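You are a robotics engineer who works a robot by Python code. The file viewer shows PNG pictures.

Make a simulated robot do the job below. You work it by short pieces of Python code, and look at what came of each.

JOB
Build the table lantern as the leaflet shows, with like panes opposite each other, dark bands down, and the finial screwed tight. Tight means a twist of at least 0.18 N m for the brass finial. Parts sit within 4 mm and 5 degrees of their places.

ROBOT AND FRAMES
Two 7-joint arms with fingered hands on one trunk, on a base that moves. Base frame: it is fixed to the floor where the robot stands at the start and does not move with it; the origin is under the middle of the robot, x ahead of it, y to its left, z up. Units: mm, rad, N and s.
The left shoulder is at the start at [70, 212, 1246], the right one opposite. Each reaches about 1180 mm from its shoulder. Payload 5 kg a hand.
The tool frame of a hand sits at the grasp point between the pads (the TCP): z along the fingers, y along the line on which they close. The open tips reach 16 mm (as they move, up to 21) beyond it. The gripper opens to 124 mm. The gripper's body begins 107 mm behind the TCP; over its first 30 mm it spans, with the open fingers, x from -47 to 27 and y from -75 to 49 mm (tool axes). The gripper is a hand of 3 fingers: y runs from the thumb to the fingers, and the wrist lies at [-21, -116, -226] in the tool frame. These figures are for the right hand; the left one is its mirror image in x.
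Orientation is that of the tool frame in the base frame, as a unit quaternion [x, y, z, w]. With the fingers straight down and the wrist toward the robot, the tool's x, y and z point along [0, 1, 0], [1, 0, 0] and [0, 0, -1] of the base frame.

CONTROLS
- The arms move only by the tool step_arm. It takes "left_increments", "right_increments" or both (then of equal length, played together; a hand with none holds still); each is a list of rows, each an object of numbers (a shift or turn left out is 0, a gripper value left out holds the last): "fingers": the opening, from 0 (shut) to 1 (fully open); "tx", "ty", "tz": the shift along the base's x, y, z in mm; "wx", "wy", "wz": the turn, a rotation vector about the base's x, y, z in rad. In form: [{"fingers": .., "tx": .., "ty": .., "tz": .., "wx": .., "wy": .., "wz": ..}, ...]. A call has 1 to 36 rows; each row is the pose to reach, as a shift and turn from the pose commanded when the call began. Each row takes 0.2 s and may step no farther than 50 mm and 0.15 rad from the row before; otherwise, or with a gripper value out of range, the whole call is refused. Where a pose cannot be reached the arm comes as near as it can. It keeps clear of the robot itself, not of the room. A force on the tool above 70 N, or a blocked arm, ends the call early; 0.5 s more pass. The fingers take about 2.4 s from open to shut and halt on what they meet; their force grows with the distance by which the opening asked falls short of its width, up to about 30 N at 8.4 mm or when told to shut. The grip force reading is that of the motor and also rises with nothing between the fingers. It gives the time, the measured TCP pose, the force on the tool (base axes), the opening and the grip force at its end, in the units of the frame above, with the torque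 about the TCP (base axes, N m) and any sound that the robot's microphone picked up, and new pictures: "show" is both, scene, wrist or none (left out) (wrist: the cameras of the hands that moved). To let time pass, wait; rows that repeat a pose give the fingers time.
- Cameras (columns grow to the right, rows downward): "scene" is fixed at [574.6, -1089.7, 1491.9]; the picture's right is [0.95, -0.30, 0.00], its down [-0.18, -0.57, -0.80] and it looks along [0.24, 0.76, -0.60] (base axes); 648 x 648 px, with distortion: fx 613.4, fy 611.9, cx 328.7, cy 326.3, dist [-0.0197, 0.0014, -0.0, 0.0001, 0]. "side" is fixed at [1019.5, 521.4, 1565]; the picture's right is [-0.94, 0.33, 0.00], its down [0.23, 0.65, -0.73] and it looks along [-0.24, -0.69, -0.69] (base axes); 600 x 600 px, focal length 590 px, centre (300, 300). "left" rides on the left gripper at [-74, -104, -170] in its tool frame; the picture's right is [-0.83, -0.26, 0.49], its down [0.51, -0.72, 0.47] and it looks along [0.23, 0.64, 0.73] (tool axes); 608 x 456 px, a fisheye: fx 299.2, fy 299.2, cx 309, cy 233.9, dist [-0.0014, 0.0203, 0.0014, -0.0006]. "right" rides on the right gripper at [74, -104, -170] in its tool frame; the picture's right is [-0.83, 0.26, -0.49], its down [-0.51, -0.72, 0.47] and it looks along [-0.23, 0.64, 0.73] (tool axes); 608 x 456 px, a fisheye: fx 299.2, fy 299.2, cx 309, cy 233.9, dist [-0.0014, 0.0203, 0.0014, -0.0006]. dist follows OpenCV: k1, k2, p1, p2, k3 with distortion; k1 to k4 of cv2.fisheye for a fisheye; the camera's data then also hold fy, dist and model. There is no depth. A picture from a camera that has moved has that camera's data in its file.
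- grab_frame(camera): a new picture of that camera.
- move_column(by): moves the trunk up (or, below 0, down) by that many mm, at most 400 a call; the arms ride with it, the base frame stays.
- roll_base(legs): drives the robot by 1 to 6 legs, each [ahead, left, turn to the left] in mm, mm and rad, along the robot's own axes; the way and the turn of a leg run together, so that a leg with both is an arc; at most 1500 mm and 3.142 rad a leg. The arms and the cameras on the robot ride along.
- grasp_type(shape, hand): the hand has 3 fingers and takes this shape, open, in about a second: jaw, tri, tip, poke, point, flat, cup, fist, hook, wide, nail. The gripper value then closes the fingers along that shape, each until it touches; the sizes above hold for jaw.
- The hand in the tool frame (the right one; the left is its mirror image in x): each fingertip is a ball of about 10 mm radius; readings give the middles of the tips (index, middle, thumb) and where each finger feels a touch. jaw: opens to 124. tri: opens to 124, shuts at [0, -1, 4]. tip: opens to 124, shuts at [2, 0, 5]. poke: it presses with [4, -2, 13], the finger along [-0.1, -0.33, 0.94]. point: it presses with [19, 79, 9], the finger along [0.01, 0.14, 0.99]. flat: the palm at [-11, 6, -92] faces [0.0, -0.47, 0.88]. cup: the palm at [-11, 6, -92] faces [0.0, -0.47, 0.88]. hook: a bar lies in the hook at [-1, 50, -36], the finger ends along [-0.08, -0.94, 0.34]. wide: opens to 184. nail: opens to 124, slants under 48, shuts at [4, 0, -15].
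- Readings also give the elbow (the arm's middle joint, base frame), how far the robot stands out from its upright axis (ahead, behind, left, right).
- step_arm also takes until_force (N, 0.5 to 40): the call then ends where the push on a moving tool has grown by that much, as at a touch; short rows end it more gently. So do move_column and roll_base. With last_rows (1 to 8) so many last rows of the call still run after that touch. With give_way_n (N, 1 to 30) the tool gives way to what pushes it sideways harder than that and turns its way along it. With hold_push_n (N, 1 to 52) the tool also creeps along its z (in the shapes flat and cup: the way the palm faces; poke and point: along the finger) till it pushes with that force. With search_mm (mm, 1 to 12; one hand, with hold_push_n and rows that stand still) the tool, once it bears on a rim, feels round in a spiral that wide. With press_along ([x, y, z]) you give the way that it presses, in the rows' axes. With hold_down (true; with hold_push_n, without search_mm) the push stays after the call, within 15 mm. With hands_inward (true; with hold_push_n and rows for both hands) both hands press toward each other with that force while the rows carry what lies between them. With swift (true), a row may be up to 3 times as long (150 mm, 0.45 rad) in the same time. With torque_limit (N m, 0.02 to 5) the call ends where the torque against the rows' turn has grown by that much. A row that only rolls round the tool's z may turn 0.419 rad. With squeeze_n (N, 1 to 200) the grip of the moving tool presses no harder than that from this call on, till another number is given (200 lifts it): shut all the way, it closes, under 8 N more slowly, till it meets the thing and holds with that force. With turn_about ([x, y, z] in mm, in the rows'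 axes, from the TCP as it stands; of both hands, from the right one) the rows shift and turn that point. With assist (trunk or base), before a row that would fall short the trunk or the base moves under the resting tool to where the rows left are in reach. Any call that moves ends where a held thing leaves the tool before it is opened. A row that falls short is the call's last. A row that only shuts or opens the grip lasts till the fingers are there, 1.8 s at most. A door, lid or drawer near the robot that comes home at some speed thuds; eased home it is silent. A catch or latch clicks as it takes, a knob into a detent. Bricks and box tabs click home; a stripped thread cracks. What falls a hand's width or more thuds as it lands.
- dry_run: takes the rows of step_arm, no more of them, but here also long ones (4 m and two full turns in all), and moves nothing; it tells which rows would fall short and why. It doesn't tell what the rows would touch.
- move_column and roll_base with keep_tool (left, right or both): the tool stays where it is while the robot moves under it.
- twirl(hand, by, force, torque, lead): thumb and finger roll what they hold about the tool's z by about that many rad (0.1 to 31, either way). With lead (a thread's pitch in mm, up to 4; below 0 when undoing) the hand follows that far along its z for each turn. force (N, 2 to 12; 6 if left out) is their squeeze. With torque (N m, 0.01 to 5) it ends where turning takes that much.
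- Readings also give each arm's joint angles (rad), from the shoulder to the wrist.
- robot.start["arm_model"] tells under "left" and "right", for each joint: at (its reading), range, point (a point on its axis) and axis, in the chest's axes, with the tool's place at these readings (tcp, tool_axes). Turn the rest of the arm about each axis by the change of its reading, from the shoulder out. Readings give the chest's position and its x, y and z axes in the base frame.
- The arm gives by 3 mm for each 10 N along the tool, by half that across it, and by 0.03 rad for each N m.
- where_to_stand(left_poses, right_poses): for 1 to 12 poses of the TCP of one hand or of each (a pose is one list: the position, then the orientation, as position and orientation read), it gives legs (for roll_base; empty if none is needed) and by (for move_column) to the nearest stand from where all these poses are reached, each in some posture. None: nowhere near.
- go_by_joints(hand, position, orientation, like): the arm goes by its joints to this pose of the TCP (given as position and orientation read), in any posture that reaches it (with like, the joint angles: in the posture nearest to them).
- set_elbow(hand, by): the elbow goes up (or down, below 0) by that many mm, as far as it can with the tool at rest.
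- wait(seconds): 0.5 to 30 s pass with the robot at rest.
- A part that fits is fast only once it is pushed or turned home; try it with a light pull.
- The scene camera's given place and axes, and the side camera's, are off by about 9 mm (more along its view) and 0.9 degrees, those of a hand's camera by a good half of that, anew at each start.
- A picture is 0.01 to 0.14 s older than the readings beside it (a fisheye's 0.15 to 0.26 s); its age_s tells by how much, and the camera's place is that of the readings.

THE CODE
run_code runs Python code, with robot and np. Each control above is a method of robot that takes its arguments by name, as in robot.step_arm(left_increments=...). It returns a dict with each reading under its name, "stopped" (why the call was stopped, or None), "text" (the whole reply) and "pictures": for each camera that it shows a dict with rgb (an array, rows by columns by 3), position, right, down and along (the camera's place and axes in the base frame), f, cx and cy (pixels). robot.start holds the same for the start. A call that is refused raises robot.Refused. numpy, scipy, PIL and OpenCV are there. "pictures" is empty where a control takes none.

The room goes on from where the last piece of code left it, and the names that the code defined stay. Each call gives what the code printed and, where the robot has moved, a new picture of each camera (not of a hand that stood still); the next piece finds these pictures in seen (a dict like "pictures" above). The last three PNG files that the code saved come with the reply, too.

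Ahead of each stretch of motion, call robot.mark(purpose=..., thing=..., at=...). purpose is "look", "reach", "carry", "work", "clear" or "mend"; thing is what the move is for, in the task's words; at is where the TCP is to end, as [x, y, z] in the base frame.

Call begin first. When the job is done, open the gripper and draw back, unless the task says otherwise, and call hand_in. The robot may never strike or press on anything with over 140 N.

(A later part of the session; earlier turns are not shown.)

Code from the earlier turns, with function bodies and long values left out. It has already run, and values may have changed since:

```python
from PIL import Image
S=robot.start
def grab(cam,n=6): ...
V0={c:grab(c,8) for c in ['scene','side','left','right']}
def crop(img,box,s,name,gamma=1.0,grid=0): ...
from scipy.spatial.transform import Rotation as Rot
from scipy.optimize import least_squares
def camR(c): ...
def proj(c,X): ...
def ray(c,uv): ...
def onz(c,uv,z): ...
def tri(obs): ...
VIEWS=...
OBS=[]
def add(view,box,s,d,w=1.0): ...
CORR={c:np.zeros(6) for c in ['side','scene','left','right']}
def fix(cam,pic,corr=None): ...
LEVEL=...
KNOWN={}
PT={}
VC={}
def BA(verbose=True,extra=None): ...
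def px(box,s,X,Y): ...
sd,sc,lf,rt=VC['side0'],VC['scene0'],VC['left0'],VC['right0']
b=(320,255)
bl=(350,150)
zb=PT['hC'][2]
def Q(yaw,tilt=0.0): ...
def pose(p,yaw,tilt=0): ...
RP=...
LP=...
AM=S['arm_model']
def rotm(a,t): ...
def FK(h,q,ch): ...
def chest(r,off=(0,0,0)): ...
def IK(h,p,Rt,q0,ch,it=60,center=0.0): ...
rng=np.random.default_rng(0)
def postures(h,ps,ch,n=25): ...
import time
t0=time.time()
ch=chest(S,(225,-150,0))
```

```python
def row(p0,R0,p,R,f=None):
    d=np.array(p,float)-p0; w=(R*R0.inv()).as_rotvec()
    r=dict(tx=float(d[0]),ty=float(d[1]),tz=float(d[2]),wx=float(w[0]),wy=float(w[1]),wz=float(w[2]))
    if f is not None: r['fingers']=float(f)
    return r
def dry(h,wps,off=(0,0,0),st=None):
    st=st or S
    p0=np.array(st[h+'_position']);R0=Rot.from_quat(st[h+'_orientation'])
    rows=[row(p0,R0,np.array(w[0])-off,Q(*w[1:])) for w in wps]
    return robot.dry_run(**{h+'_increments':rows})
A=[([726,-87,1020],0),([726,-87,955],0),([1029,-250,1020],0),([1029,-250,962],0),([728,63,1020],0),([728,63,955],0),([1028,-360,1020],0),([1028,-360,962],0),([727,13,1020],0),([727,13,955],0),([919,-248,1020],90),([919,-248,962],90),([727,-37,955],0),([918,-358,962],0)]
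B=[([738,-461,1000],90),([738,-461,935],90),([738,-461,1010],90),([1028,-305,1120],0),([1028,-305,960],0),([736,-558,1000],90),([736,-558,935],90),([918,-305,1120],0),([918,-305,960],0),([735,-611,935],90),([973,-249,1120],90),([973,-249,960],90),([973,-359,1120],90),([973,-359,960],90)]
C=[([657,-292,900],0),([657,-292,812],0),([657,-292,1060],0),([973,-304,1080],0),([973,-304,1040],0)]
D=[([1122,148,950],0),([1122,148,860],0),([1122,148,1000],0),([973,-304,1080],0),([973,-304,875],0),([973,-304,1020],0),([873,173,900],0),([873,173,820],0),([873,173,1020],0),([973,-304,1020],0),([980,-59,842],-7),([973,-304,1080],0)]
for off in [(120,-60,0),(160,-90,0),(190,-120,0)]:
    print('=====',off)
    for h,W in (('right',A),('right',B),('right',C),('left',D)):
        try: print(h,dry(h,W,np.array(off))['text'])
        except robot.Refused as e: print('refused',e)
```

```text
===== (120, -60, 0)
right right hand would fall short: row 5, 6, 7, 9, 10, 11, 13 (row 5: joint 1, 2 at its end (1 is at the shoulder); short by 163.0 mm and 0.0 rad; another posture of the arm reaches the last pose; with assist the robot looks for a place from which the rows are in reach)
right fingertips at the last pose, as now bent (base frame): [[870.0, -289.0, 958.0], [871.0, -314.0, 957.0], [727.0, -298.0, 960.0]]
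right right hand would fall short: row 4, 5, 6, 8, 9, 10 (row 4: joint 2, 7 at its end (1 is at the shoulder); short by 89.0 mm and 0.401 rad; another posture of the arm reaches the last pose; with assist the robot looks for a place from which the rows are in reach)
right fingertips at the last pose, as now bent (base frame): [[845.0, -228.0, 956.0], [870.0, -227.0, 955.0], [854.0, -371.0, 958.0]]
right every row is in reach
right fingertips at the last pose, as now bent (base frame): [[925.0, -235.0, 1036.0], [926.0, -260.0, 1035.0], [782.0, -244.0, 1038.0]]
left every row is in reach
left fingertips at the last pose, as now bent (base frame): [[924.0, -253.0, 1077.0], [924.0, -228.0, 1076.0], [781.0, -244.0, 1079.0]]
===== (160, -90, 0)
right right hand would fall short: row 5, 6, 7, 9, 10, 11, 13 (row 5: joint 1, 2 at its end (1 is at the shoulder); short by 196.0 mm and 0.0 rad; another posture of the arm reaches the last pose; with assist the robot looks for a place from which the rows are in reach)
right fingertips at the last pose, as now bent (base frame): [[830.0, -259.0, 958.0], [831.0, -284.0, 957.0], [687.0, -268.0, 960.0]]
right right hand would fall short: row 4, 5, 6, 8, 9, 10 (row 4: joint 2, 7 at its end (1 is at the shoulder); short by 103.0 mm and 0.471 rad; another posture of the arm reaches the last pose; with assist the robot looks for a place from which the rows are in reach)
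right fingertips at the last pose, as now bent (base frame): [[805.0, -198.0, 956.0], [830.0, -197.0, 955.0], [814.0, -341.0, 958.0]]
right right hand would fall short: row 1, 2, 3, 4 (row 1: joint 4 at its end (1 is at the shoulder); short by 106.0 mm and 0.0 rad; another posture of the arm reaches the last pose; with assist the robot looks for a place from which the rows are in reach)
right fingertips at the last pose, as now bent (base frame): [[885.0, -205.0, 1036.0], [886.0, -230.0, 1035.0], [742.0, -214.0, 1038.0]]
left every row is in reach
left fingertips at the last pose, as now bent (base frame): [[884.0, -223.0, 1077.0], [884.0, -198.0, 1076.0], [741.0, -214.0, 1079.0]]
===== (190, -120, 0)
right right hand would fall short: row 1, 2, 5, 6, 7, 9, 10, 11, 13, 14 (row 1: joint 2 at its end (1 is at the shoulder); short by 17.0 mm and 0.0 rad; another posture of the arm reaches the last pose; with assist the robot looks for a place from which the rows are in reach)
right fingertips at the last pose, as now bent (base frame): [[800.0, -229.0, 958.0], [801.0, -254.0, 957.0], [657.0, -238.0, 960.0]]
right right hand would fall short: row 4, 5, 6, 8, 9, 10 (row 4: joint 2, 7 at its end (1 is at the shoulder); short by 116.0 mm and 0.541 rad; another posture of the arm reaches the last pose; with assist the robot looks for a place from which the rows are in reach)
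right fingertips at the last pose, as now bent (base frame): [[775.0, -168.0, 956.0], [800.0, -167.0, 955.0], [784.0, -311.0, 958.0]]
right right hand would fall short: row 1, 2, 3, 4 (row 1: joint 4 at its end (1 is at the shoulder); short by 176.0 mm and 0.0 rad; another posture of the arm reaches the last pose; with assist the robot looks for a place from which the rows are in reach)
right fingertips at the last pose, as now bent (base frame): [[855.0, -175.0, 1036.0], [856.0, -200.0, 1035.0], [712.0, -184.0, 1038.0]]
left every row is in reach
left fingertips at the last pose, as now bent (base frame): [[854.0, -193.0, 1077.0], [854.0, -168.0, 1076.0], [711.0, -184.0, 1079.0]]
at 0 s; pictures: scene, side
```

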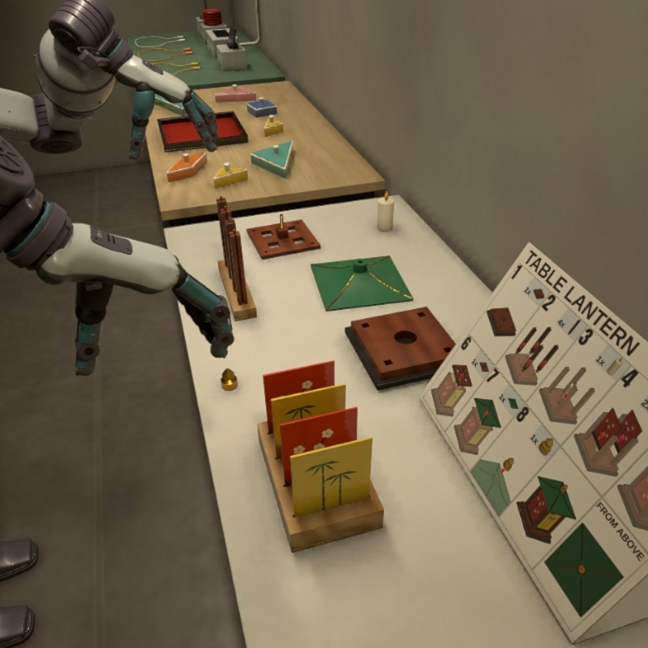

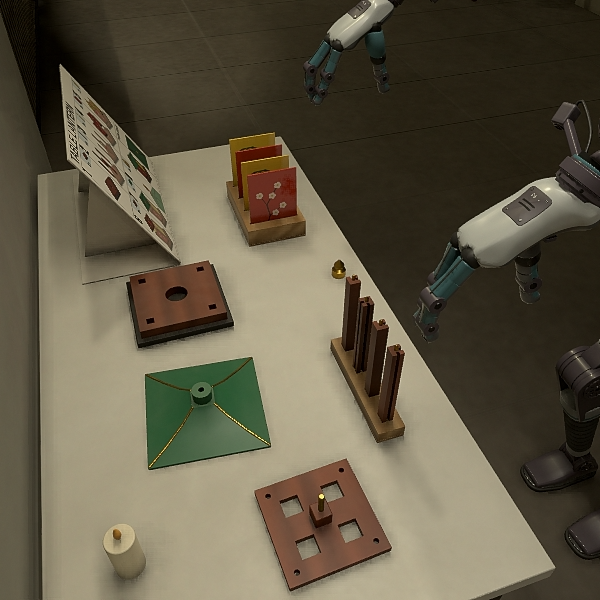

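```python
AL=[([725,-87,1020],0),([725,-87,958],0),([725,-87,1020],0),([1029,-250,1020],0),([1029,-250,965],0),([728,63,1020],0),([728,63,958],0),([1028,-360,1020],0),([1028,-360,965],0),([727,13,1020],0),([727,13,958],0),([727,-37,958],0),([918,-358,1020],0),([918,-358,965],0)]
AL2=[([725,-87,1020],0),([725,-87,958],0),([725,-87,1020],0),([1028,-360,1020],-90),([1028,-360,965],-90),([727,13,1020],0),([727,13,958],0),([1029,-250,1020],0),([1029,-250,965],0),([728,63,1020],0),([728,63,958],0),([918,-358,1020],-90),([918,-358,965],-90),([727,-37,958],0),([919,-248,1020],-90),([919,-248,965],-90)]
BL=[([738,-461,1000],-90),([738,-461,935],-90),([738,-461,1010],-90),([1028,-305,1120],0),([1028,-305,960],0),([736,-558,1000],-90),([736,-558,935],-90),([918,-305,1120],0),([918,-305,960],0),([735,-611,935],-90),([973,-249,1120],-90),([973,-249,960],-90),([973,-359,1120],-90),([973,-359,960],-90)]
CL=[([657,-292,900],-45),([657,-292,812],-45),([657,-292,1060],-45),([973,-304,1080],-45),([973,-304,1040],-45)]
for off in [(100,-100,0),(150,-120,0),(150,-200,0),(200,-160,0)]:
    print('=====',off)
    for n,W in (('AL',AL),('AL2',AL2),('BL',BL),('CL',CL),('D',D)):
        try: print(n,dry('left',W,np.array(off))['text'].split('\n')[0])
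        except robot.Refused as e: print('refused',e)
```

```text
===== (100, -100, 0)
AL every row is in reach
AL2 left hand would fall short: row 4, 5 (row 4: the arm is stretched; short by 18.0 mm and 0.07 rad; another posture of the arm reaches the last pose; with assist the robot looks for a place from which the rows are in reach)
BL every row is in reach
CL every row is in reach
D every row is in reach
===== (150, -120, 0)
AL every row is in reach
AL2 every row is in reach
BL every row is in reach
CL every row is in reach
D every row is in reach
===== (150, -200, 0)
AL every row is in reach
AL2 every row is in reach
BL every row is in reach
CL every row is in reach
D every row is in reach
===== (200, -160, 0)
AL left hand would fall short: row 6, 7, 10, 11 (row 6: joint 4 at its end (1 is at the shoulder); short by 18.0 mm and 0.0 rad; another posture of the arm reaches the last pose; with assist the robot looks for a place from which the rows are in reach)
AL2 left hand would fall short: row 6, 7, 10, 11 (row 6: joint 4 at its end (1 is at the shoulder); short by 19.0 mm and 0.052 rad; another posture of the arm reaches the last pose; with assist the robot looks for a place from which the rows are in reach)
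BL every row is in reach
CL every row is in reach
D every row is in reach
at 0 s; pictures: scene, side
```

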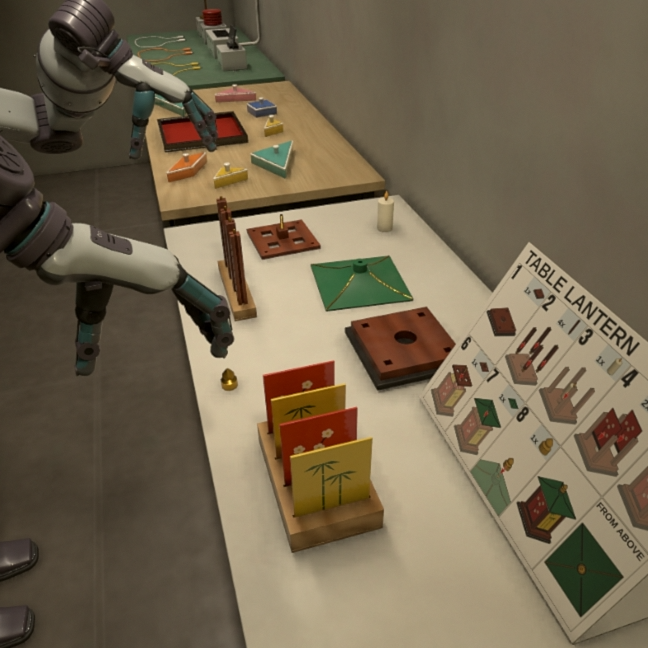

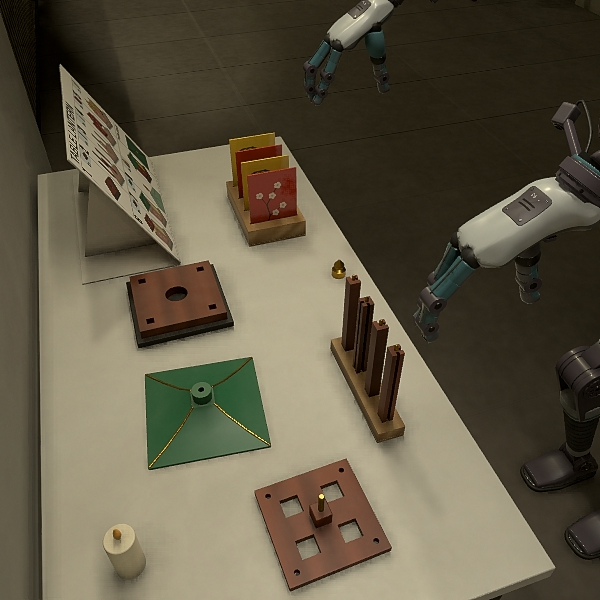

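```python
from PIL import ImageDraw
def TR(r,h='left'): return np.array(r[h+'_position']),Rot.from_quat(r[h+'_orientation'])
def tips(r,h='left'):
    p,R=TR(r,h); return p+R.apply(np.array(r[h+'_fingertips']))
def ball(c,X,rad=10):
    d=X-c['position']; d/=np.linalg.norm(d); a=np.cross(d,[0,0,1.]); a/=np.linalg.norm(a); b=np.cross(d,a)
    t=np.linspace(0,2*np.pi,40)[:,None]; return X+rad*(np.cos(t)*a+np.sin(t)*b)
def over(c,box,s,name,lines=(),pts=(),gamma=0.7,grid=10):
    im=crop(c['rgb'],box,s,None,gamma,grid); d=ImageDraw.Draw(im)
    f=lambda X:[tuple(u) for u in (proj(c,X)-np.array(box[:2])+0.5)*s]
    for L in lines: d.line(f(L),fill=(0,255,0),width=1)
    for X in pts:
        u=f(X)[0]; d.line([(u[0]-5,u[1]),(u[0]+5,u[1])],fill=(0,255,255)); d.line([(u[0],u[1]-5),(u[0],u[1]+5)],fill=(0,255,255))
    if name: im.save(name)
    return im
def hcat(ims,name):
    W=sum(i.width for i in ims);H=max(i.height for i in ims); o=Image.new('RGB',(W,H)); x=0
    for i in ims: o.paste(i,(x,0)); x+=i.width
    o.save(name)
T=tips(S); Tr=tips(S,'right')
hcat([over(lf,(235,170,325,260),7,None,[ball(lf,x) for x in T],T,0.5),over(lf,(275,330,365,420),7,None,[ball(lf,x) for x in T],T,0.5)],'a.png')
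over(sd,(400,230,560,355),8,'b.png',[ball(sd,x) for x in T],T,0.5)
over(sc,(60,270,250,390),7,'c.png',[ball(sc,x) for x in Tr],Tr,0.5)
```

```text
at 0 s; pictures: a.png, b.png, c.png
```

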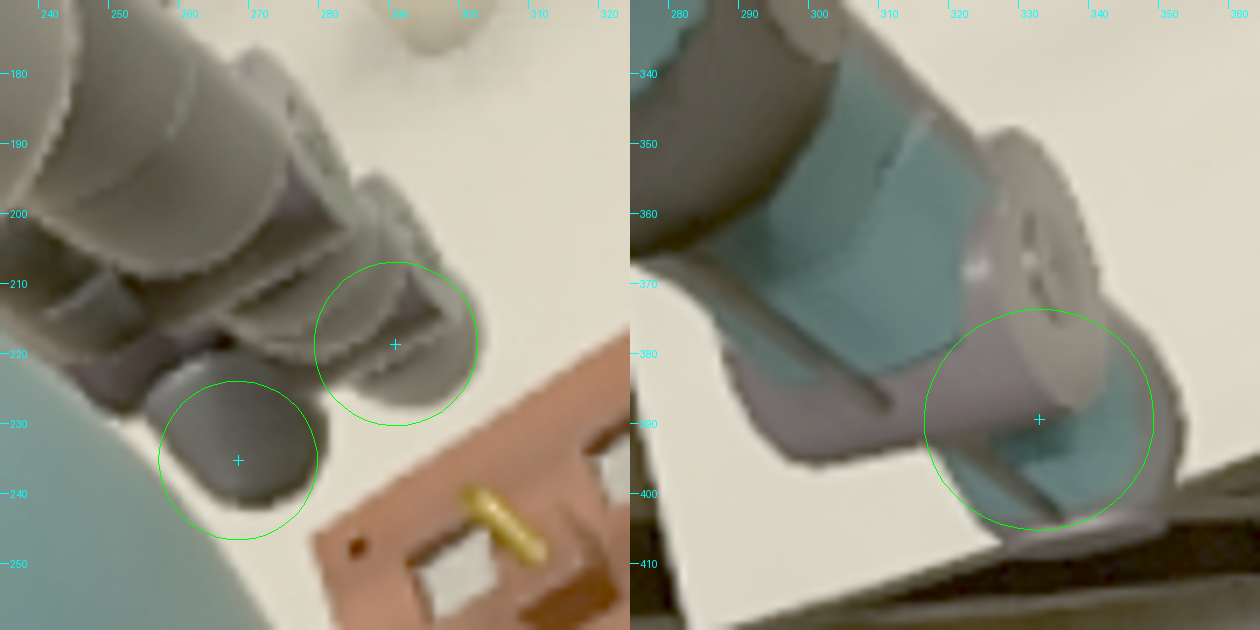

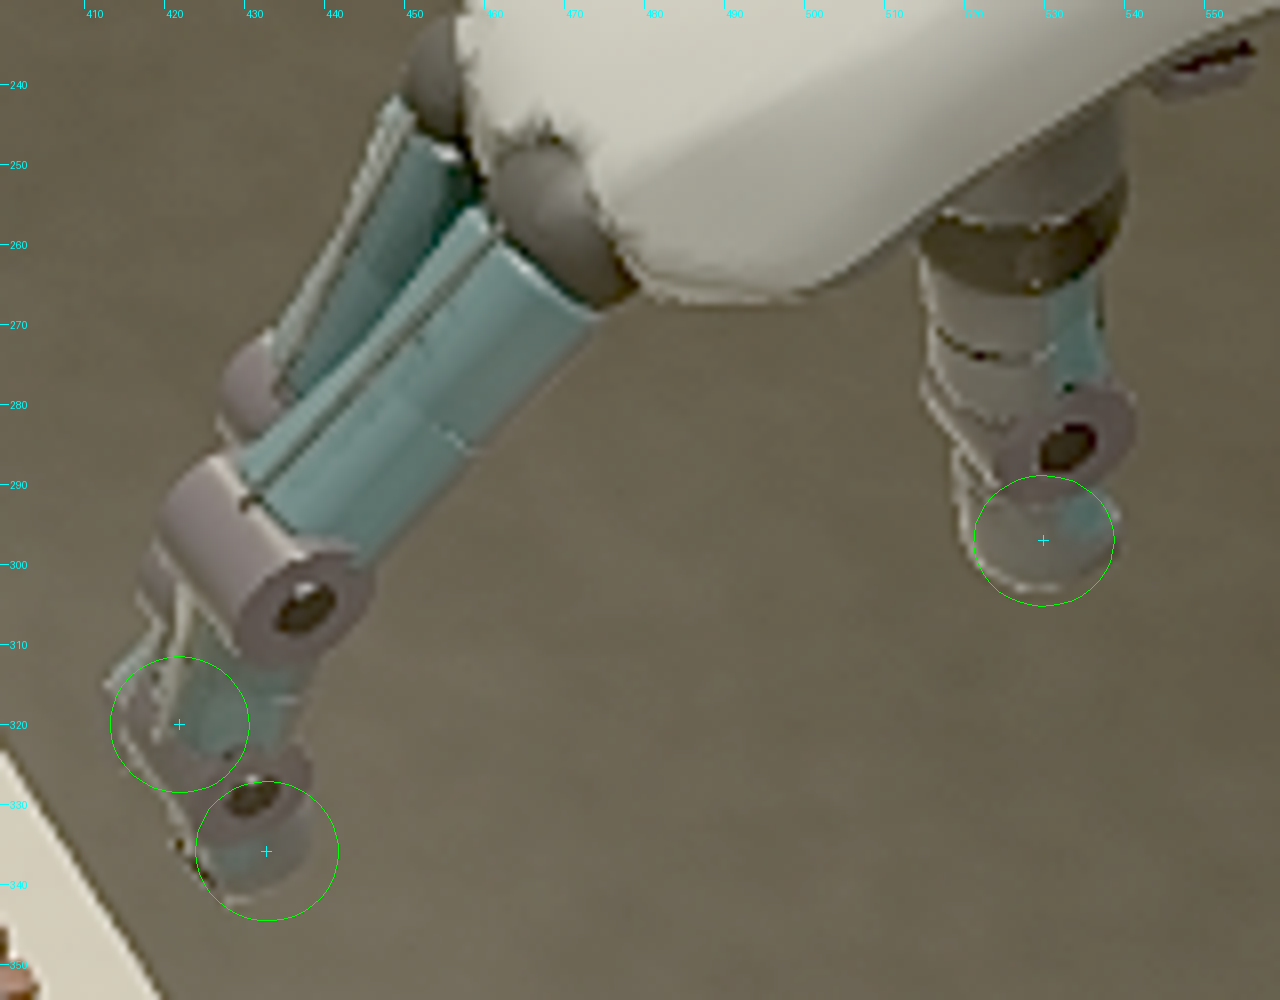

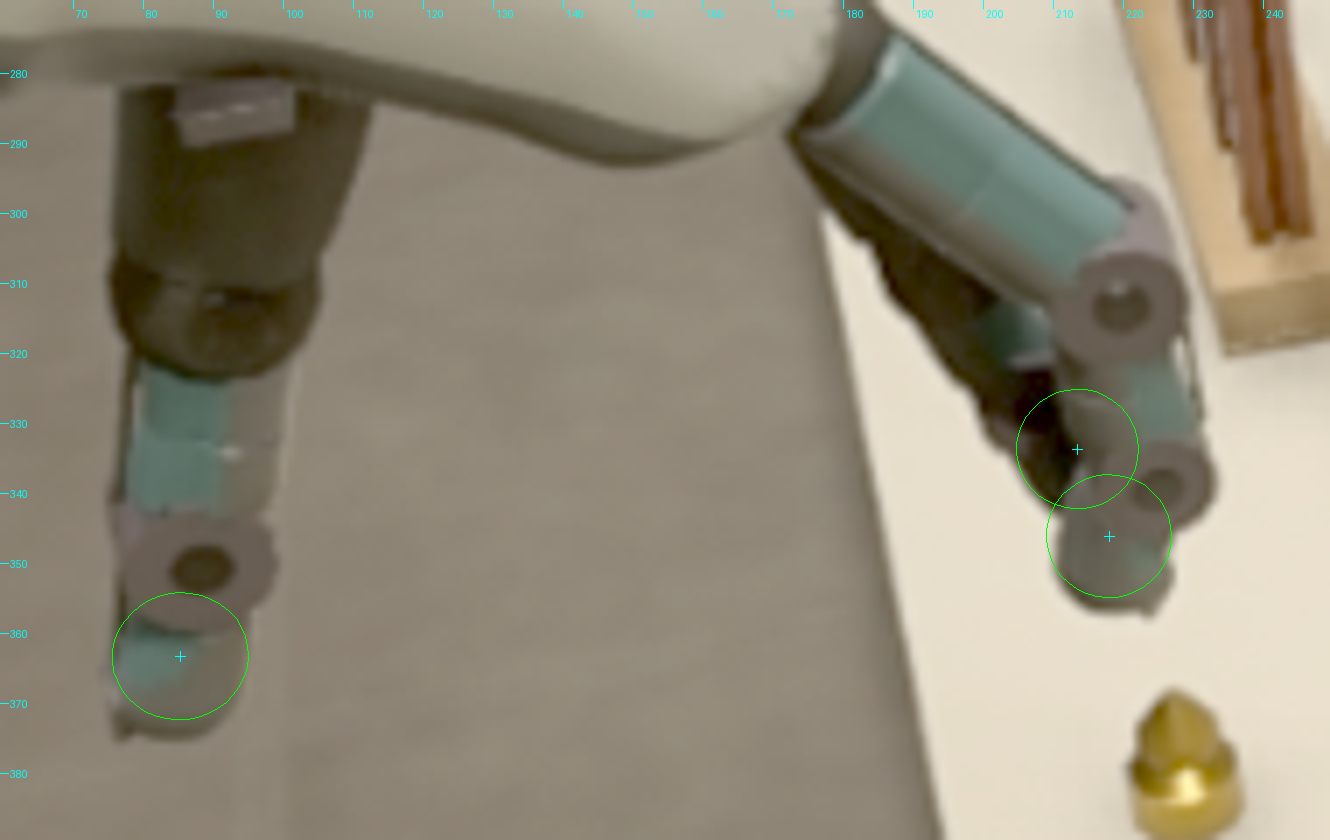

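```python
for tgt in ([420,-650,1066],[400,-600,1066],[430,-700,1066]):
    print(tgt,dry('right',[(tgt,0)])['text'].split('\n')[0])
robot.mark(purpose='reach',thing='posts',at=[795,-36,1072])
r=robot.roll_base(legs=[[140,-150,0]])
print(r['text'])
LAST=r
```

```text
[420, -650, 1066] every row is in reach
[400, -600, 1066] every row is in reach
[430, -700, 1066] every row is in reach
t: 2.5
left_position: [796.3, -40.2, 1071.4]
left_orientation: [0.707, 0.707, 0.0, 0.0]
left_ft_force: [-0.3, 0.2, -0.2]
left_ft_torque: [0.0, 0.0, -0.02]
left_opening: 123.7
left_grasp_force: 0.1
left_shape: jaw
left_fingertips: [[-9.3, 71.1, 3.6], [16.3, 70.4, 5.3], [-0.4, -72.1, 2.7]]
left_joint angles: [1.422, 0.621, -0.71, 2.211, 0.726, -1.939, 0.977]
left_elbow: [556.6, 320.0, 1038.0]
right_position: [700.5, -658.0, 1065.7]
right_orientation: [0.707, 0.707, 0.0, 0.001]
right_ft_force: [-0.7, -0.2, 0.2]
right_ft_torque: [0.0, 0.01, -0.01]
right_opening: 123.8
right_grasp_force: 0.1
right_shape: jaw
right_fingertips: [[8.7, 71.3, 4.4], [-16.2, 72.2, 4.6], [-0.3, -72.0, 3.0]]
right_joint angles: [0.321, 2.56, -0.524, 2.182, 0.84, 0.026, 1.541]
right_elbow: [298.7, -641.7, 1627.9]
trunk travel left (down, up): [-440.0, 123.0]
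robot x, y, heading: [136.5, -155.1, 0.002]
stands out: [751.0, 260.0, 564.0, 599.0]
chest position: [193.9, -153.8, 1255.6]
chest axes: [[0.894, -0.0007, -0.4482], [0.001, 1.0, 0.0004], [0.4482, -0.0008, 0.894]]
at 2 s; pictures: scene, right, left, side
```

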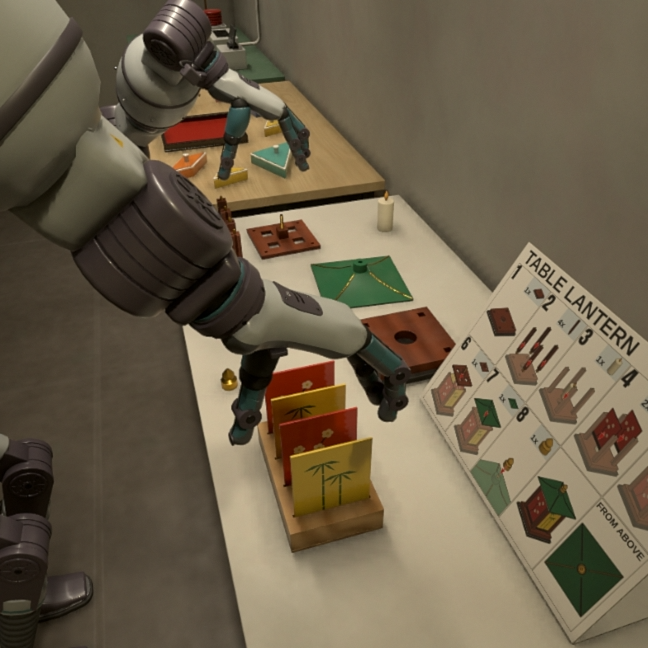

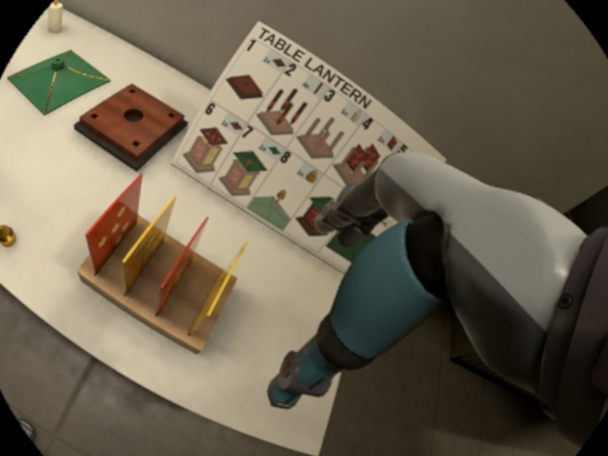

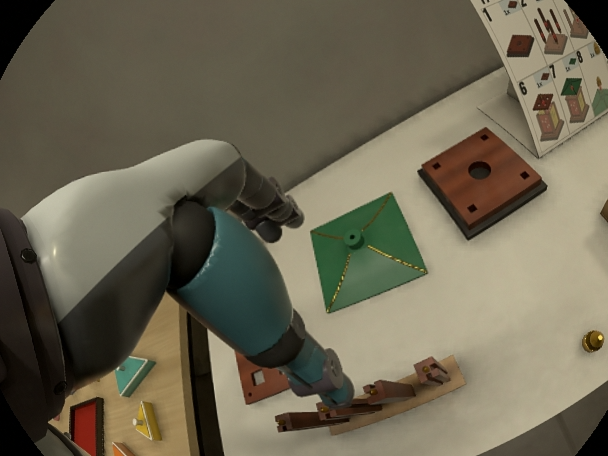

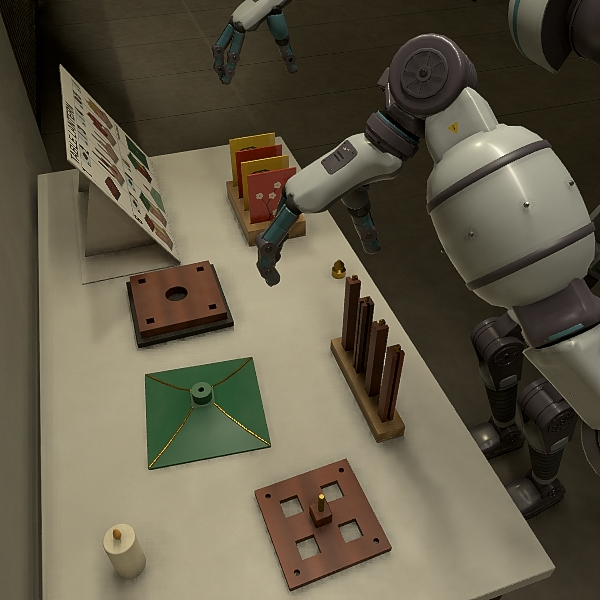

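```python
def newview(name,cam,n=6):
    p=grab(cam,n); VIEWS[name]=(cam,p); VC[name]=fix(cam,p); return VC[name]
l1=newview('left1','left'); r1=newview('right1','right')
p,R=TR(LAST); print(R.inv().apply(VIEWS['left1'][1]['position']-p), R.inv().apply(np.array([VIEWS['left1'][1][k] for k in('right','down','along')])))
p,R=TR(S); print(R.inv().apply(V0['left']['position']-p))
allp=lambda:[PT[k] for k in PT]
over(l1,(300,120,560,320),5,'a.png',pts=allp())
over(l1,(265,345,475,445),7,'b.png',pts=allp())
over(r1,(0,40,260,360),4,'c.png',pts=allp())
```

```text
[ -74.3 -101.9 -171.5] [[-0.83 -0.26  0.49]
 [ 0.51 -0.72  0.47]
 [ 0.23  0.64  0.73]]
[ -73.6 -103.9 -171.2]
at 2 s; pictures: a.png, b.png, c.png
```

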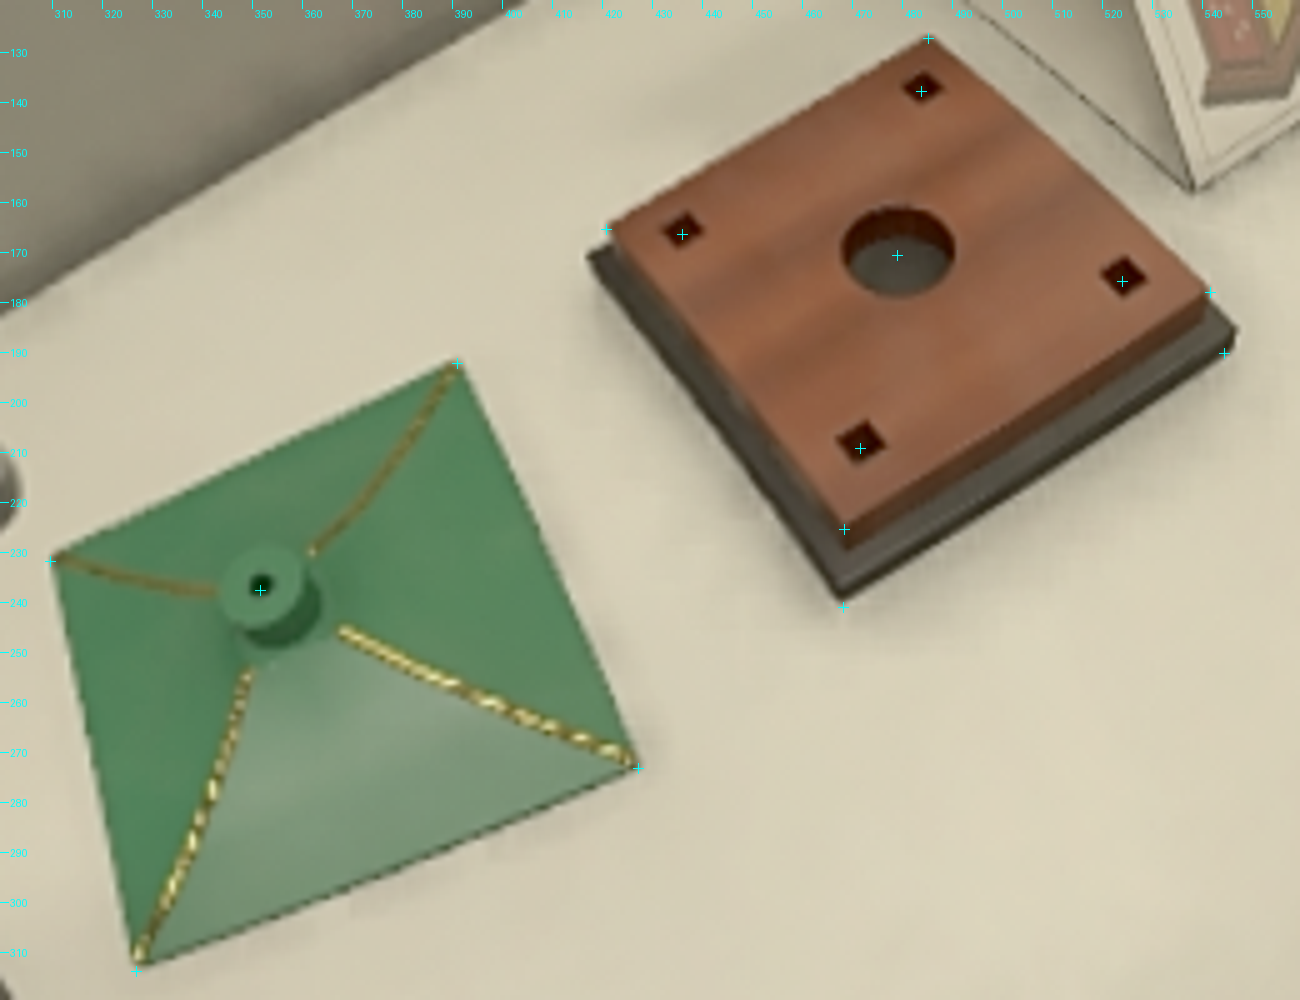

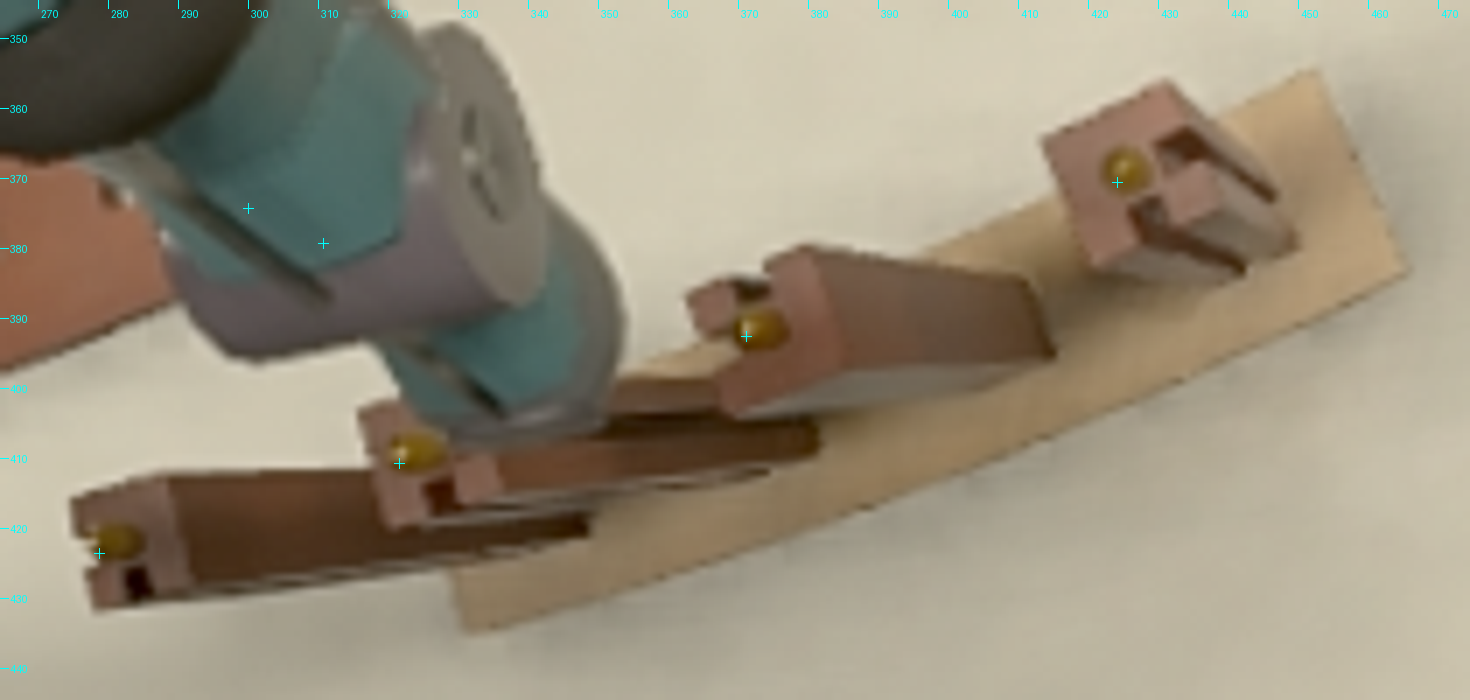

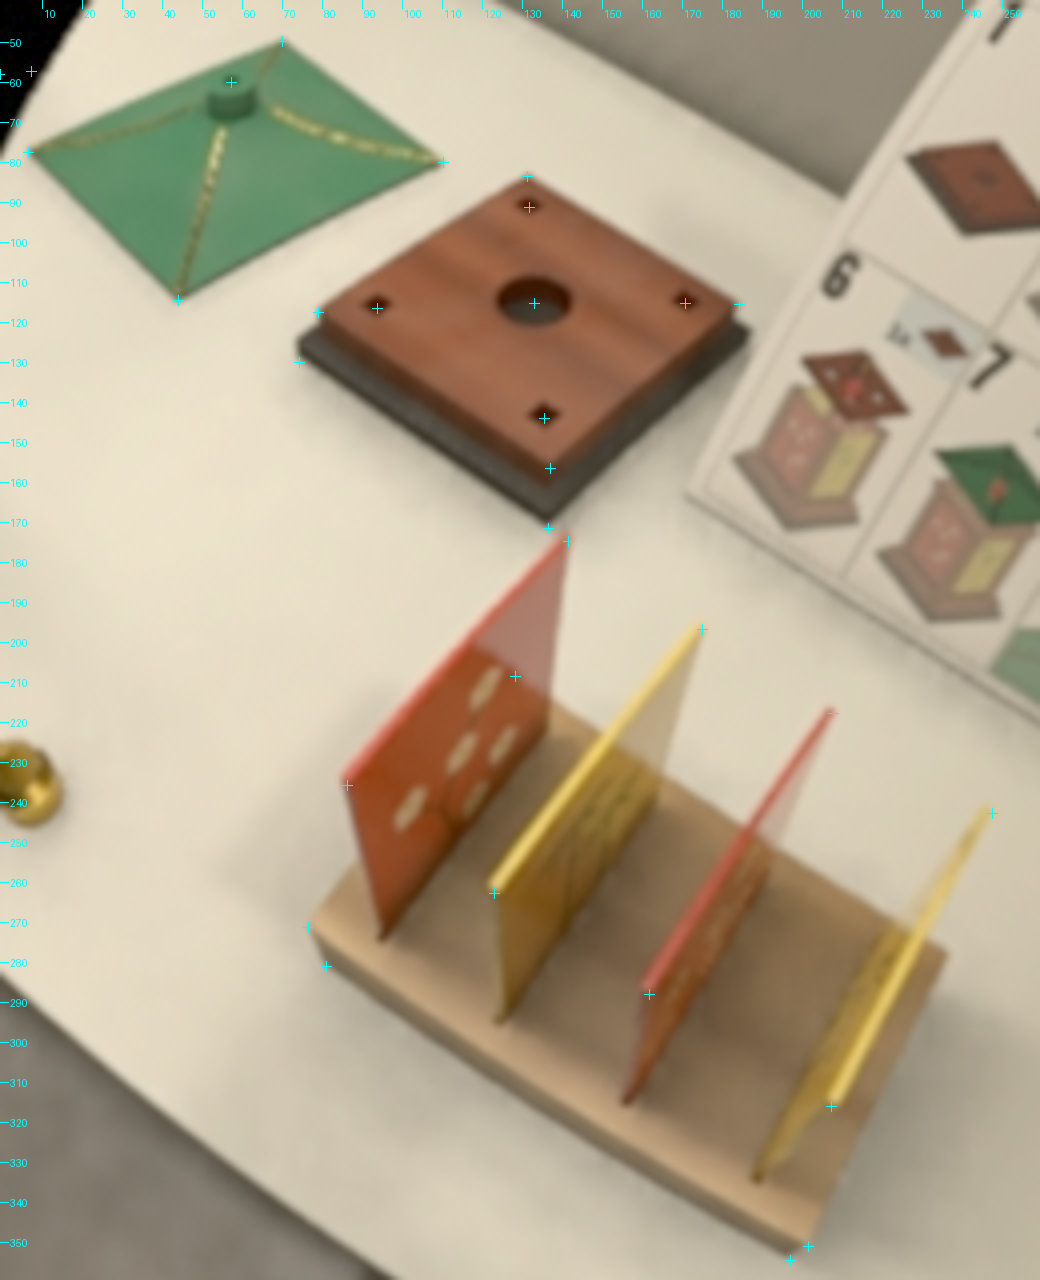

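```python
add('left1',(300,120),5,dict(hFL=(683,230),hFR=(922,87),hNR=(1123,276),hNL=(861,441),hC=(898,252),bFL=(607,225),bFR=(929,35),bNR=(1211,288),bNL=(845,525),tbNL=(843,602),rFL=(51,554),rFR=(458,358),rNR=(638,764),rNL=(137,968),rH=(261,585)))
add('left1',(265,345),7,dict(P1=(1122,168),P2=(749,328),P3=(403,452),P4=(101,540)),0.7)
add('right1',(0,40),4,dict(hFL=(529,205),hFR=(685,300),hNR=(544,414),hNL=(377,305),hC=(534,301),bFL=(528,173),tbNR=(548,524),rH=(231,80),rFL=(283,38),rFR=(444,161),rNR=(178,298),rNL=(27,150),g1N=(346,778),g1F=(568,535),g2N=(494,887),g2F=(700,623),g3N=(647,988),g3F=(831,709),g4N=(833,1103),g4F=(989,807)))
import inspect
VSIG=[0.7,0.7,0.7,0.0012,0.0012,0.0012]
TOOLOBS=[]  # (cam, tool point, uv, sigma px): things fixed in the tool frame seen by the hand camera
MOUNT={}
for h in('left','right'):
    s=-1 if h=='left' else 1
    p,R=TR(S,h); MOUNT[h]=dict(V0[h]); MOUNT[h]['position']=np.array([74.*s,-104,-170.5])
    for k in('right','down','along'): MOUNT[h][k]=R.inv().apply(V0[h][k])
def BA(verbose=True,extra=None):
    from collections import defaultdict
    cnt=defaultdict(list)
    for v,k,uv,w in OBS: cnt[k].append((v,uv))
    names=[k for k in cnt if len(cnt[k])>=2 or k in KNOWN or (k in PT and any(k in g for g in LEVEL))]
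    X0=[]
    for k in names:
        if k in KNOWN: X0.append(KNOWN[k][0])
        elif k in PT: X0.append(PT[k])
        else: X0.append(tri([(fix(VIEWS[v][0],VIEWS[v][1]),uv) for v,uv in cnt[k]]))
    cams=list(CORR); idx={k:i for i,k in enumerate(names)}
    used={o[0] for o in OBS}
    hv=[v for v in VIEWS if VIEWS[v][0] in('left','right') and v in used]
    byv={v:[(idx[k],uv,w) for vv,k,uv,w in OBS if vv==v and k in idx] for v in VIEWS if v in used}
    byv={v:(np.array([a[0] for a in l]),np.array([a[1] for a in l]),np.array([a[2] for a in l])[:,None]) for v,l in byv.items() if l}
    n0=24+6*len(hv)
    def cam_of(x,v):
        c=VIEWS[v][0]; i=cams.index(c); cr=x[6*i:6*i+6]
        if v in hv: j=24+6*hv.index(v); cr=np.r_[cr,x[j:j+6]]
        return fix(c,VIEWS[v][1],cr)
    def f(x):
        X=x[n0:].reshape(-1,3); r=[]
        for v,(I,U,W) in byv.items():
            r.append(((proj(cam_of(x,v),X[I])-U)*W/0.35).ravel())
        for i,c in enumerate(cams):
            s=1 if c in('side','scene') else 0.55
            r.append(x[6*i:6*i+6]/(s*np.array([5,5,8,0.009,0.009,0.009])))
        r.append(x[24:n0]/np.tile(VSIG,len(hv)))
        for c,Xt,uv,sg in TOOLOBS:
            i=cams.index(c); r.append((proj(fix(c,MOUNT[c],x[6*i:6*i+6]),Xt)[0]-uv)/sg)
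        for g in LEVEL:
            z=np.array([X[idx[k],2] for k in g if k in idx]); 
            if len(z)>1: r.append((z-z.mean())/0.15)
        for k,(p,sg) in KNOWN.items():
            if k in idx: r.append((X[idx[k]]-p)/sg)
        if extra: r.append(np.array(extra({k:X[i] for k,i in idx.items()})))
        return np.concatenate(r)
    x0=np.r_[np.concatenate([CORR[c] for c in cams]),np.zeros(6*len(hv)),np.ravel(X0)]
    sc=np.r_[np.tile([1,1,1,.002,.002,.002],n0//6),np.ones(3*len(names))]
    s=least_squares(f,x0,x_scale=sc,loss='soft_l1',f_scale=2.0,max_nfev=15)
    x=s.x
    for i,c in enumerate(cams): CORR[c]=x[6*i:6*i+6].copy()
    X=x[n0:].reshape(-1,3)
    for k,i in idx.items(): PT[k]=X[i].copy()
    for v in VIEWS: VC[v]=cam_of(x,v)
    cov=np.linalg.pinv(s.jac.T@s.jac); sd=np.sqrt(np.diag(cov))[n0:].reshape(-1,3)
    for c in cams: print(c,CORR[c][:3],np.degrees(CORR[c][3:]))
    for v,(I,U,W) in byv.items():
        n=np.linalg.norm(proj(VC[v],X[I])-U,axis=1)
        print(v,'rms %.2f'%np.sqrt((n**2).mean()),[(names[a],round(float(m),1)) for a,m in zip(I,n) if m>0.9], (x[24+6*hv.index(v):30+6*hv.index(v)]*[1,1,1,57.3,57.3,57.3]) if v in hv else '')
    if verbose:
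        for k in names:
            if verbose is True or k in verbose: print(k,PT[k],sd[idx[k]])
# fingertips (rough)
TOOLOBS+= [('left',np.array([16.3,70.4,5.3]),px((235,170),7,246,432),2.0),('left',np.array([-9.3,71.1,3.6]),px((235,170),7,402,330),2.0),('left',np.array([-0.4,-72.1,2.7]),px((275,330),7,1063-630,432),3.5)]
KEY=['hFR','hNR','hNL','hFL','hC','P1','P2','P3','P4','tbNL','g1N','g1F','rH','stud','cT']
BA(KEY)
```

```text
side [-6.44  6.48  0.37] [-0.13 -0.1   0.14]
scene [ 8.97 -6.82  8.08] [-0.37  0.01 -0.87]
left [-0.29  2.58  1.11] [ 0.14 -0.19  0.15]
right [ 0.34  1.77 -7.35] [-0.02 -0.29  0.55]
side0 rms 0.27 [] 
scene0 rms 0.34 [('P4', 1.0)] 
left0 rms 0.37 [] [ 0.07 -0.37  0.12  0.02  0.02  0.02]
right0 rms 0.30 [] [ 0.08  0.47  0.21  0.01  0.01 -0.02]
left1 rms 0.21 [] [-0.19  0.3  -0.16 -0.   -0.03 -0.02]
right1 rms 0.19 [] [-0.25 -0.52 -0.15  0.02 -0.01  0.01]
hFR [1030.18 -358.21  830.1 ] [2.48 1.69 2.51]
hNR [ 919.65 -356.93  830.14] [2.26 1.59 2.51]
hNL [ 921.18 -246.48  830.15] [2.2  1.46 2.51]
hFL [1031.69 -247.83  830.1 ] [2.43 1.57 2.51]
hC [ 975.41 -302.34  830.06] [2.33 1.56 2.51]
tbNL [ 892.64 -218.33  799.01] [2.2  1.46 2.63]
rH [981.58 -56.53 847.15] [2.28 1.46 2.49]
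cT [1123.77  151.17  870.47] [2.67 1.82 2.52]
stud [874.55 175.9  863.69] [2.16 1.67 2.5 ]
P4 [729.17  64.72 980.44] [1.86 1.38 2.22]
P3 [728.41  14.99 980.45] [1.84 1.32 2.22]
P2 [727.79 -35.49 980.48] [1.84 1.28 2.22]
P1 [726.41 -85.41 980.48] [1.84 1.25 2.22]
g1N [ 690.33 -459.6   950.58] [2.05 1.67 2.32]
g1F [ 790.28 -460.92  950.48] [2.15 1.69 2.32]
at 2 s; pictures: none, as the robot has not moved
```

```python
from scipy.spatial.transform import Slerp
CMD={'left':(np.array([796.6,-40.0,1071.6]),Q(0)),'right':(np.array([700.5,-658.2,1066.0]),Q(0))}
ST=dict(LAST)
def plan(h,wps,vmax=40.,wmax=0.13,blend=25.,n=None,vend=None):
    """wps: list of (pos,Rot[,fingers]); smooth path, eased at both ends"""
    p0,R0=CMD[h]; f0=FING[h]
    P=[p0]+[np.array(w[0],float) for w in wps]; Rs=[R0]+[w[1] for w in wps]; F=[f0]
    for w in wps: F.append(w[2] if len(w)>2 and w[2] is not None else F[-1])
    L=[max(np.linalg.norm(P[i+1]-P[i]),(Rs[i+1]*Rs[i].inv()).magnitude()*vmax/wmax,1e-3) for i in range(len(wps))]
    s=np.r_[0,np.cumsum(L)]; P=np.array(P); sl=Slerp(s,Rot.concatenate(Rs))
    tot=s[-1]
    if n is None: n=int(np.ceil(tot/vmax+ (2 if tot>25 else 1 if tot>3 else 0)))
    v=np.minimum(np.minimum(np.arange(1,n+1)-0.3,np.arange(n,0,-1)-0.5)/2.0,1.0); u=np.cumsum(v)/v.sum()*tot
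    out=[]
    for x in u:
        b=min(blend,x,tot-x); xs=np.clip(x+np.linspace(-b,b,9),0,tot)
        p=np.array([np.interp(xs,s,P[:,k]).mean() for k in range(3)])
        out.append((p,sl(xs).mean(),float(np.interp(x,s,F))))
    return out
FING={'left':1.0,'right':1.0}
def show(r,h='left'):
    p,R=TR(r,h); e=np.degrees((R*CMD[h][1].inv()).as_rotvec())
    print('t',r.get('t'),'stopped:',r['stopped'],'| pos',p,'cmd',CMD[h][0],'rot err',e,'\n   F',r[h+'_ft_force'],'T',r[h+'_ft_torque'],'open',r[h+'_opening'],'grip',r[h+'_grasp_force'],'tips',r[h+'_fingertips'],'q',r[h+'_joint angles'],'elbow',r[h+'_elbow'])
    known=('t:','left_p','left_o','left_ft','left_g','left_s','left_fingertips','left_j','left_e','right_','trunk','robot x','stands','chest')
    for l in r['text'].split('\n'):
        if not l.startswith(known): print('   >>',l)
def run(poses,h='left',other=None,check=True,**kw):
    global LAST
    def rows_of(h,poses):
        p0,R0=CMD[h]; ch=any(abs(f-FING[h])>1e-6 for _,_,f in poses)
        return [row(p0,R0,p,R,f if ch else None) for p,R,f in poses]
    args={h+'_increments':rows_of(h,poses)}
    if other: args[other[0]+'_increments']=rows_of(*other)
    if check:
        t=robot.dry_run(**args)['text']
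        if 'fall short' in t: print(t); raise RuntimeError('short')
    r=robot.step_arm(**args,**kw); LAST=r
    for hh,ps in [(h,poses)]+([other] if other else []):
        FING[hh]=ps[-1][2]
        if r['stopped'] or kw.get('hold_push_n') or kw.get('give_way_n'): CMD[hh]=TR(r,hh)
        else: CMD[hh]=(ps[-1][0],ps[-1][1])
    show(r,h); return r
def go(wps,h='left',vmax=40.,blend=25.,n=None,**kw):
    return run(plan(h,wps,vmax=vmax,blend=blend,n=n),h,**kw)
l1=VC['left1']
cs=np.array([onz(l1,px((265,345),7,*p),972.5) for p in [(1041,140),(1163,79),(1219,190),(1095,268)]]); print(cs,cs.mean(0))
cs=np.array([onz(l1,px((265,345),7,*p),821.5) for p in [(1301,243)]]); print(cs)
P1=PT['P1']
robot.mark(purpose='reach',thing='first post',at=[726.4,-89.2,949])
a=plan('left',[([P1[0]+10,P1[1],1035],Q(-1),0.6),([P1[0],P1[1]-3.8,1003],Q(-1),0.42)],n=8)
b=plan('right',[([565,-790,1066],Q(0))],n=8)
r=run(a,'left',('right',b))
```

```text
[[735.43 -76.92 972.5 ]
 [735.44 -93.88 972.5 ]
 [719.48 -94.44 972.5 ]
 [717.46 -76.77 972.5 ]] [726.95 -85.5  972.5 ]
[[717.67 -94.21 821.5 ]]
t 4.5 stopped: None | pos [ 725.7  -87.9 1003.2] cmd [ 726.41  -89.21 1003.  ] rot err [-0.32  0.    0.03] 
   F [0.4, 0.3, 1.1] T [-0.02, 0.03, -0.01] open 52.3 grip 0.1 tips [[-7.9, 34.0, 5.1], [15.0, 35.5, 3.9], [0.0, -36.1, 2.7]] q [1.532, 0.716, -1.072, 2.363, 0.737, -1.819, 1.297] elbow [556.4, 344.1, 1074.9]
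   >> left joints allow a turn about the tool's z of: [4.363, -1.396]
   >> right joints allow a turn about the tool's z of: [3.316, -5.934]
at 5 s; pictures: scene, right, left, side
```

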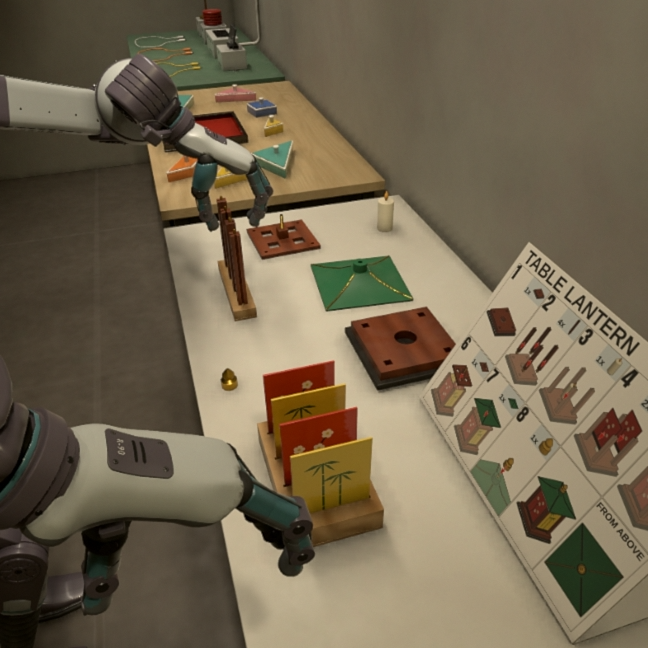

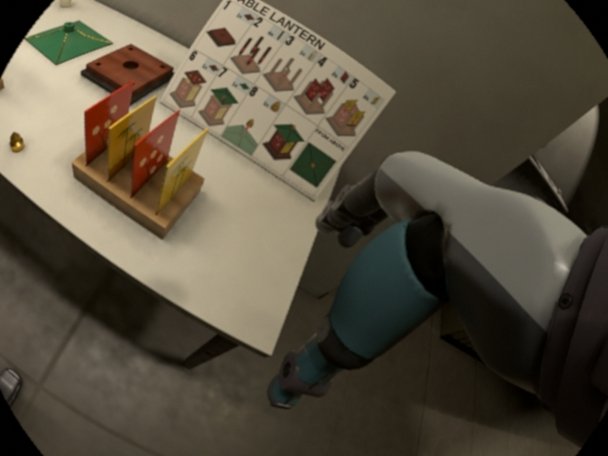

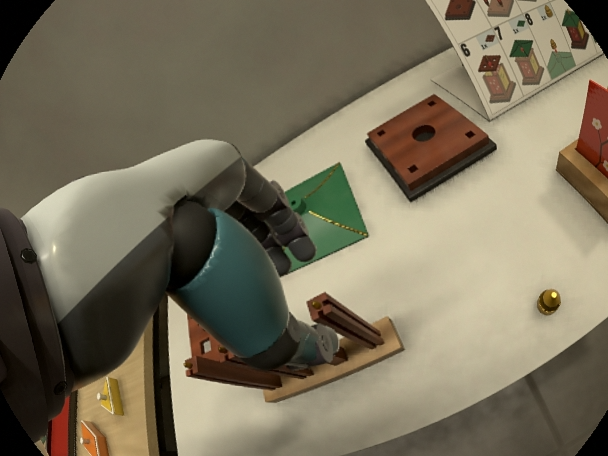

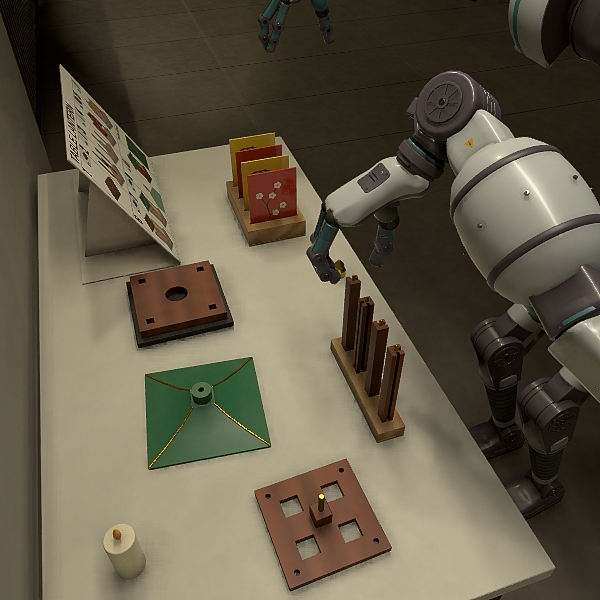

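```python
l2=newview('left2','left'); 
s2=fix('side',grab('side')); c2=fix('scene',grab('scene'))
print(VIEWS['left2'][1]['position']-TR(LAST)[1].apply(MOUNT['left']['position']))
T=tips(LAST)
def post_lines(c,ztop,yaw=0,L=150,w=9):
    R=Rot.from_euler('z',yaw,degrees=True)
    sq=R.apply([[w,w,0],[w,-w,0],[-w,-w,0],[-w,w,0],[w,w,0]])+[c[0],c[1],ztop]
    return [sq,sq-[0,0,L]]+[np.linspace(s,s-[0,0,L],6) for s in sq[:4]]
over(l2,(255,205,415,385),7,'a.png',[ball(l2,x) for x in T]+post_lines(PT['P1'],972.5,-1),list(T)+allp(),0.5)
hcat([over(s2,(300,225,400,310),7,None,[ball(s2,x) for x in T],T,0.5),over(c2,(185,165,280,250),7,None,[ball(c2,x) for x in T],T,0.5)],'b.png')
rr=grab('right',8)
crop(rr,(150,0,410,210),5,'c.png',0.9)
```

```text
[ 726.13  -88.04 1004.39]
at 5 s; pictures: a.png, b.png, c.png
```

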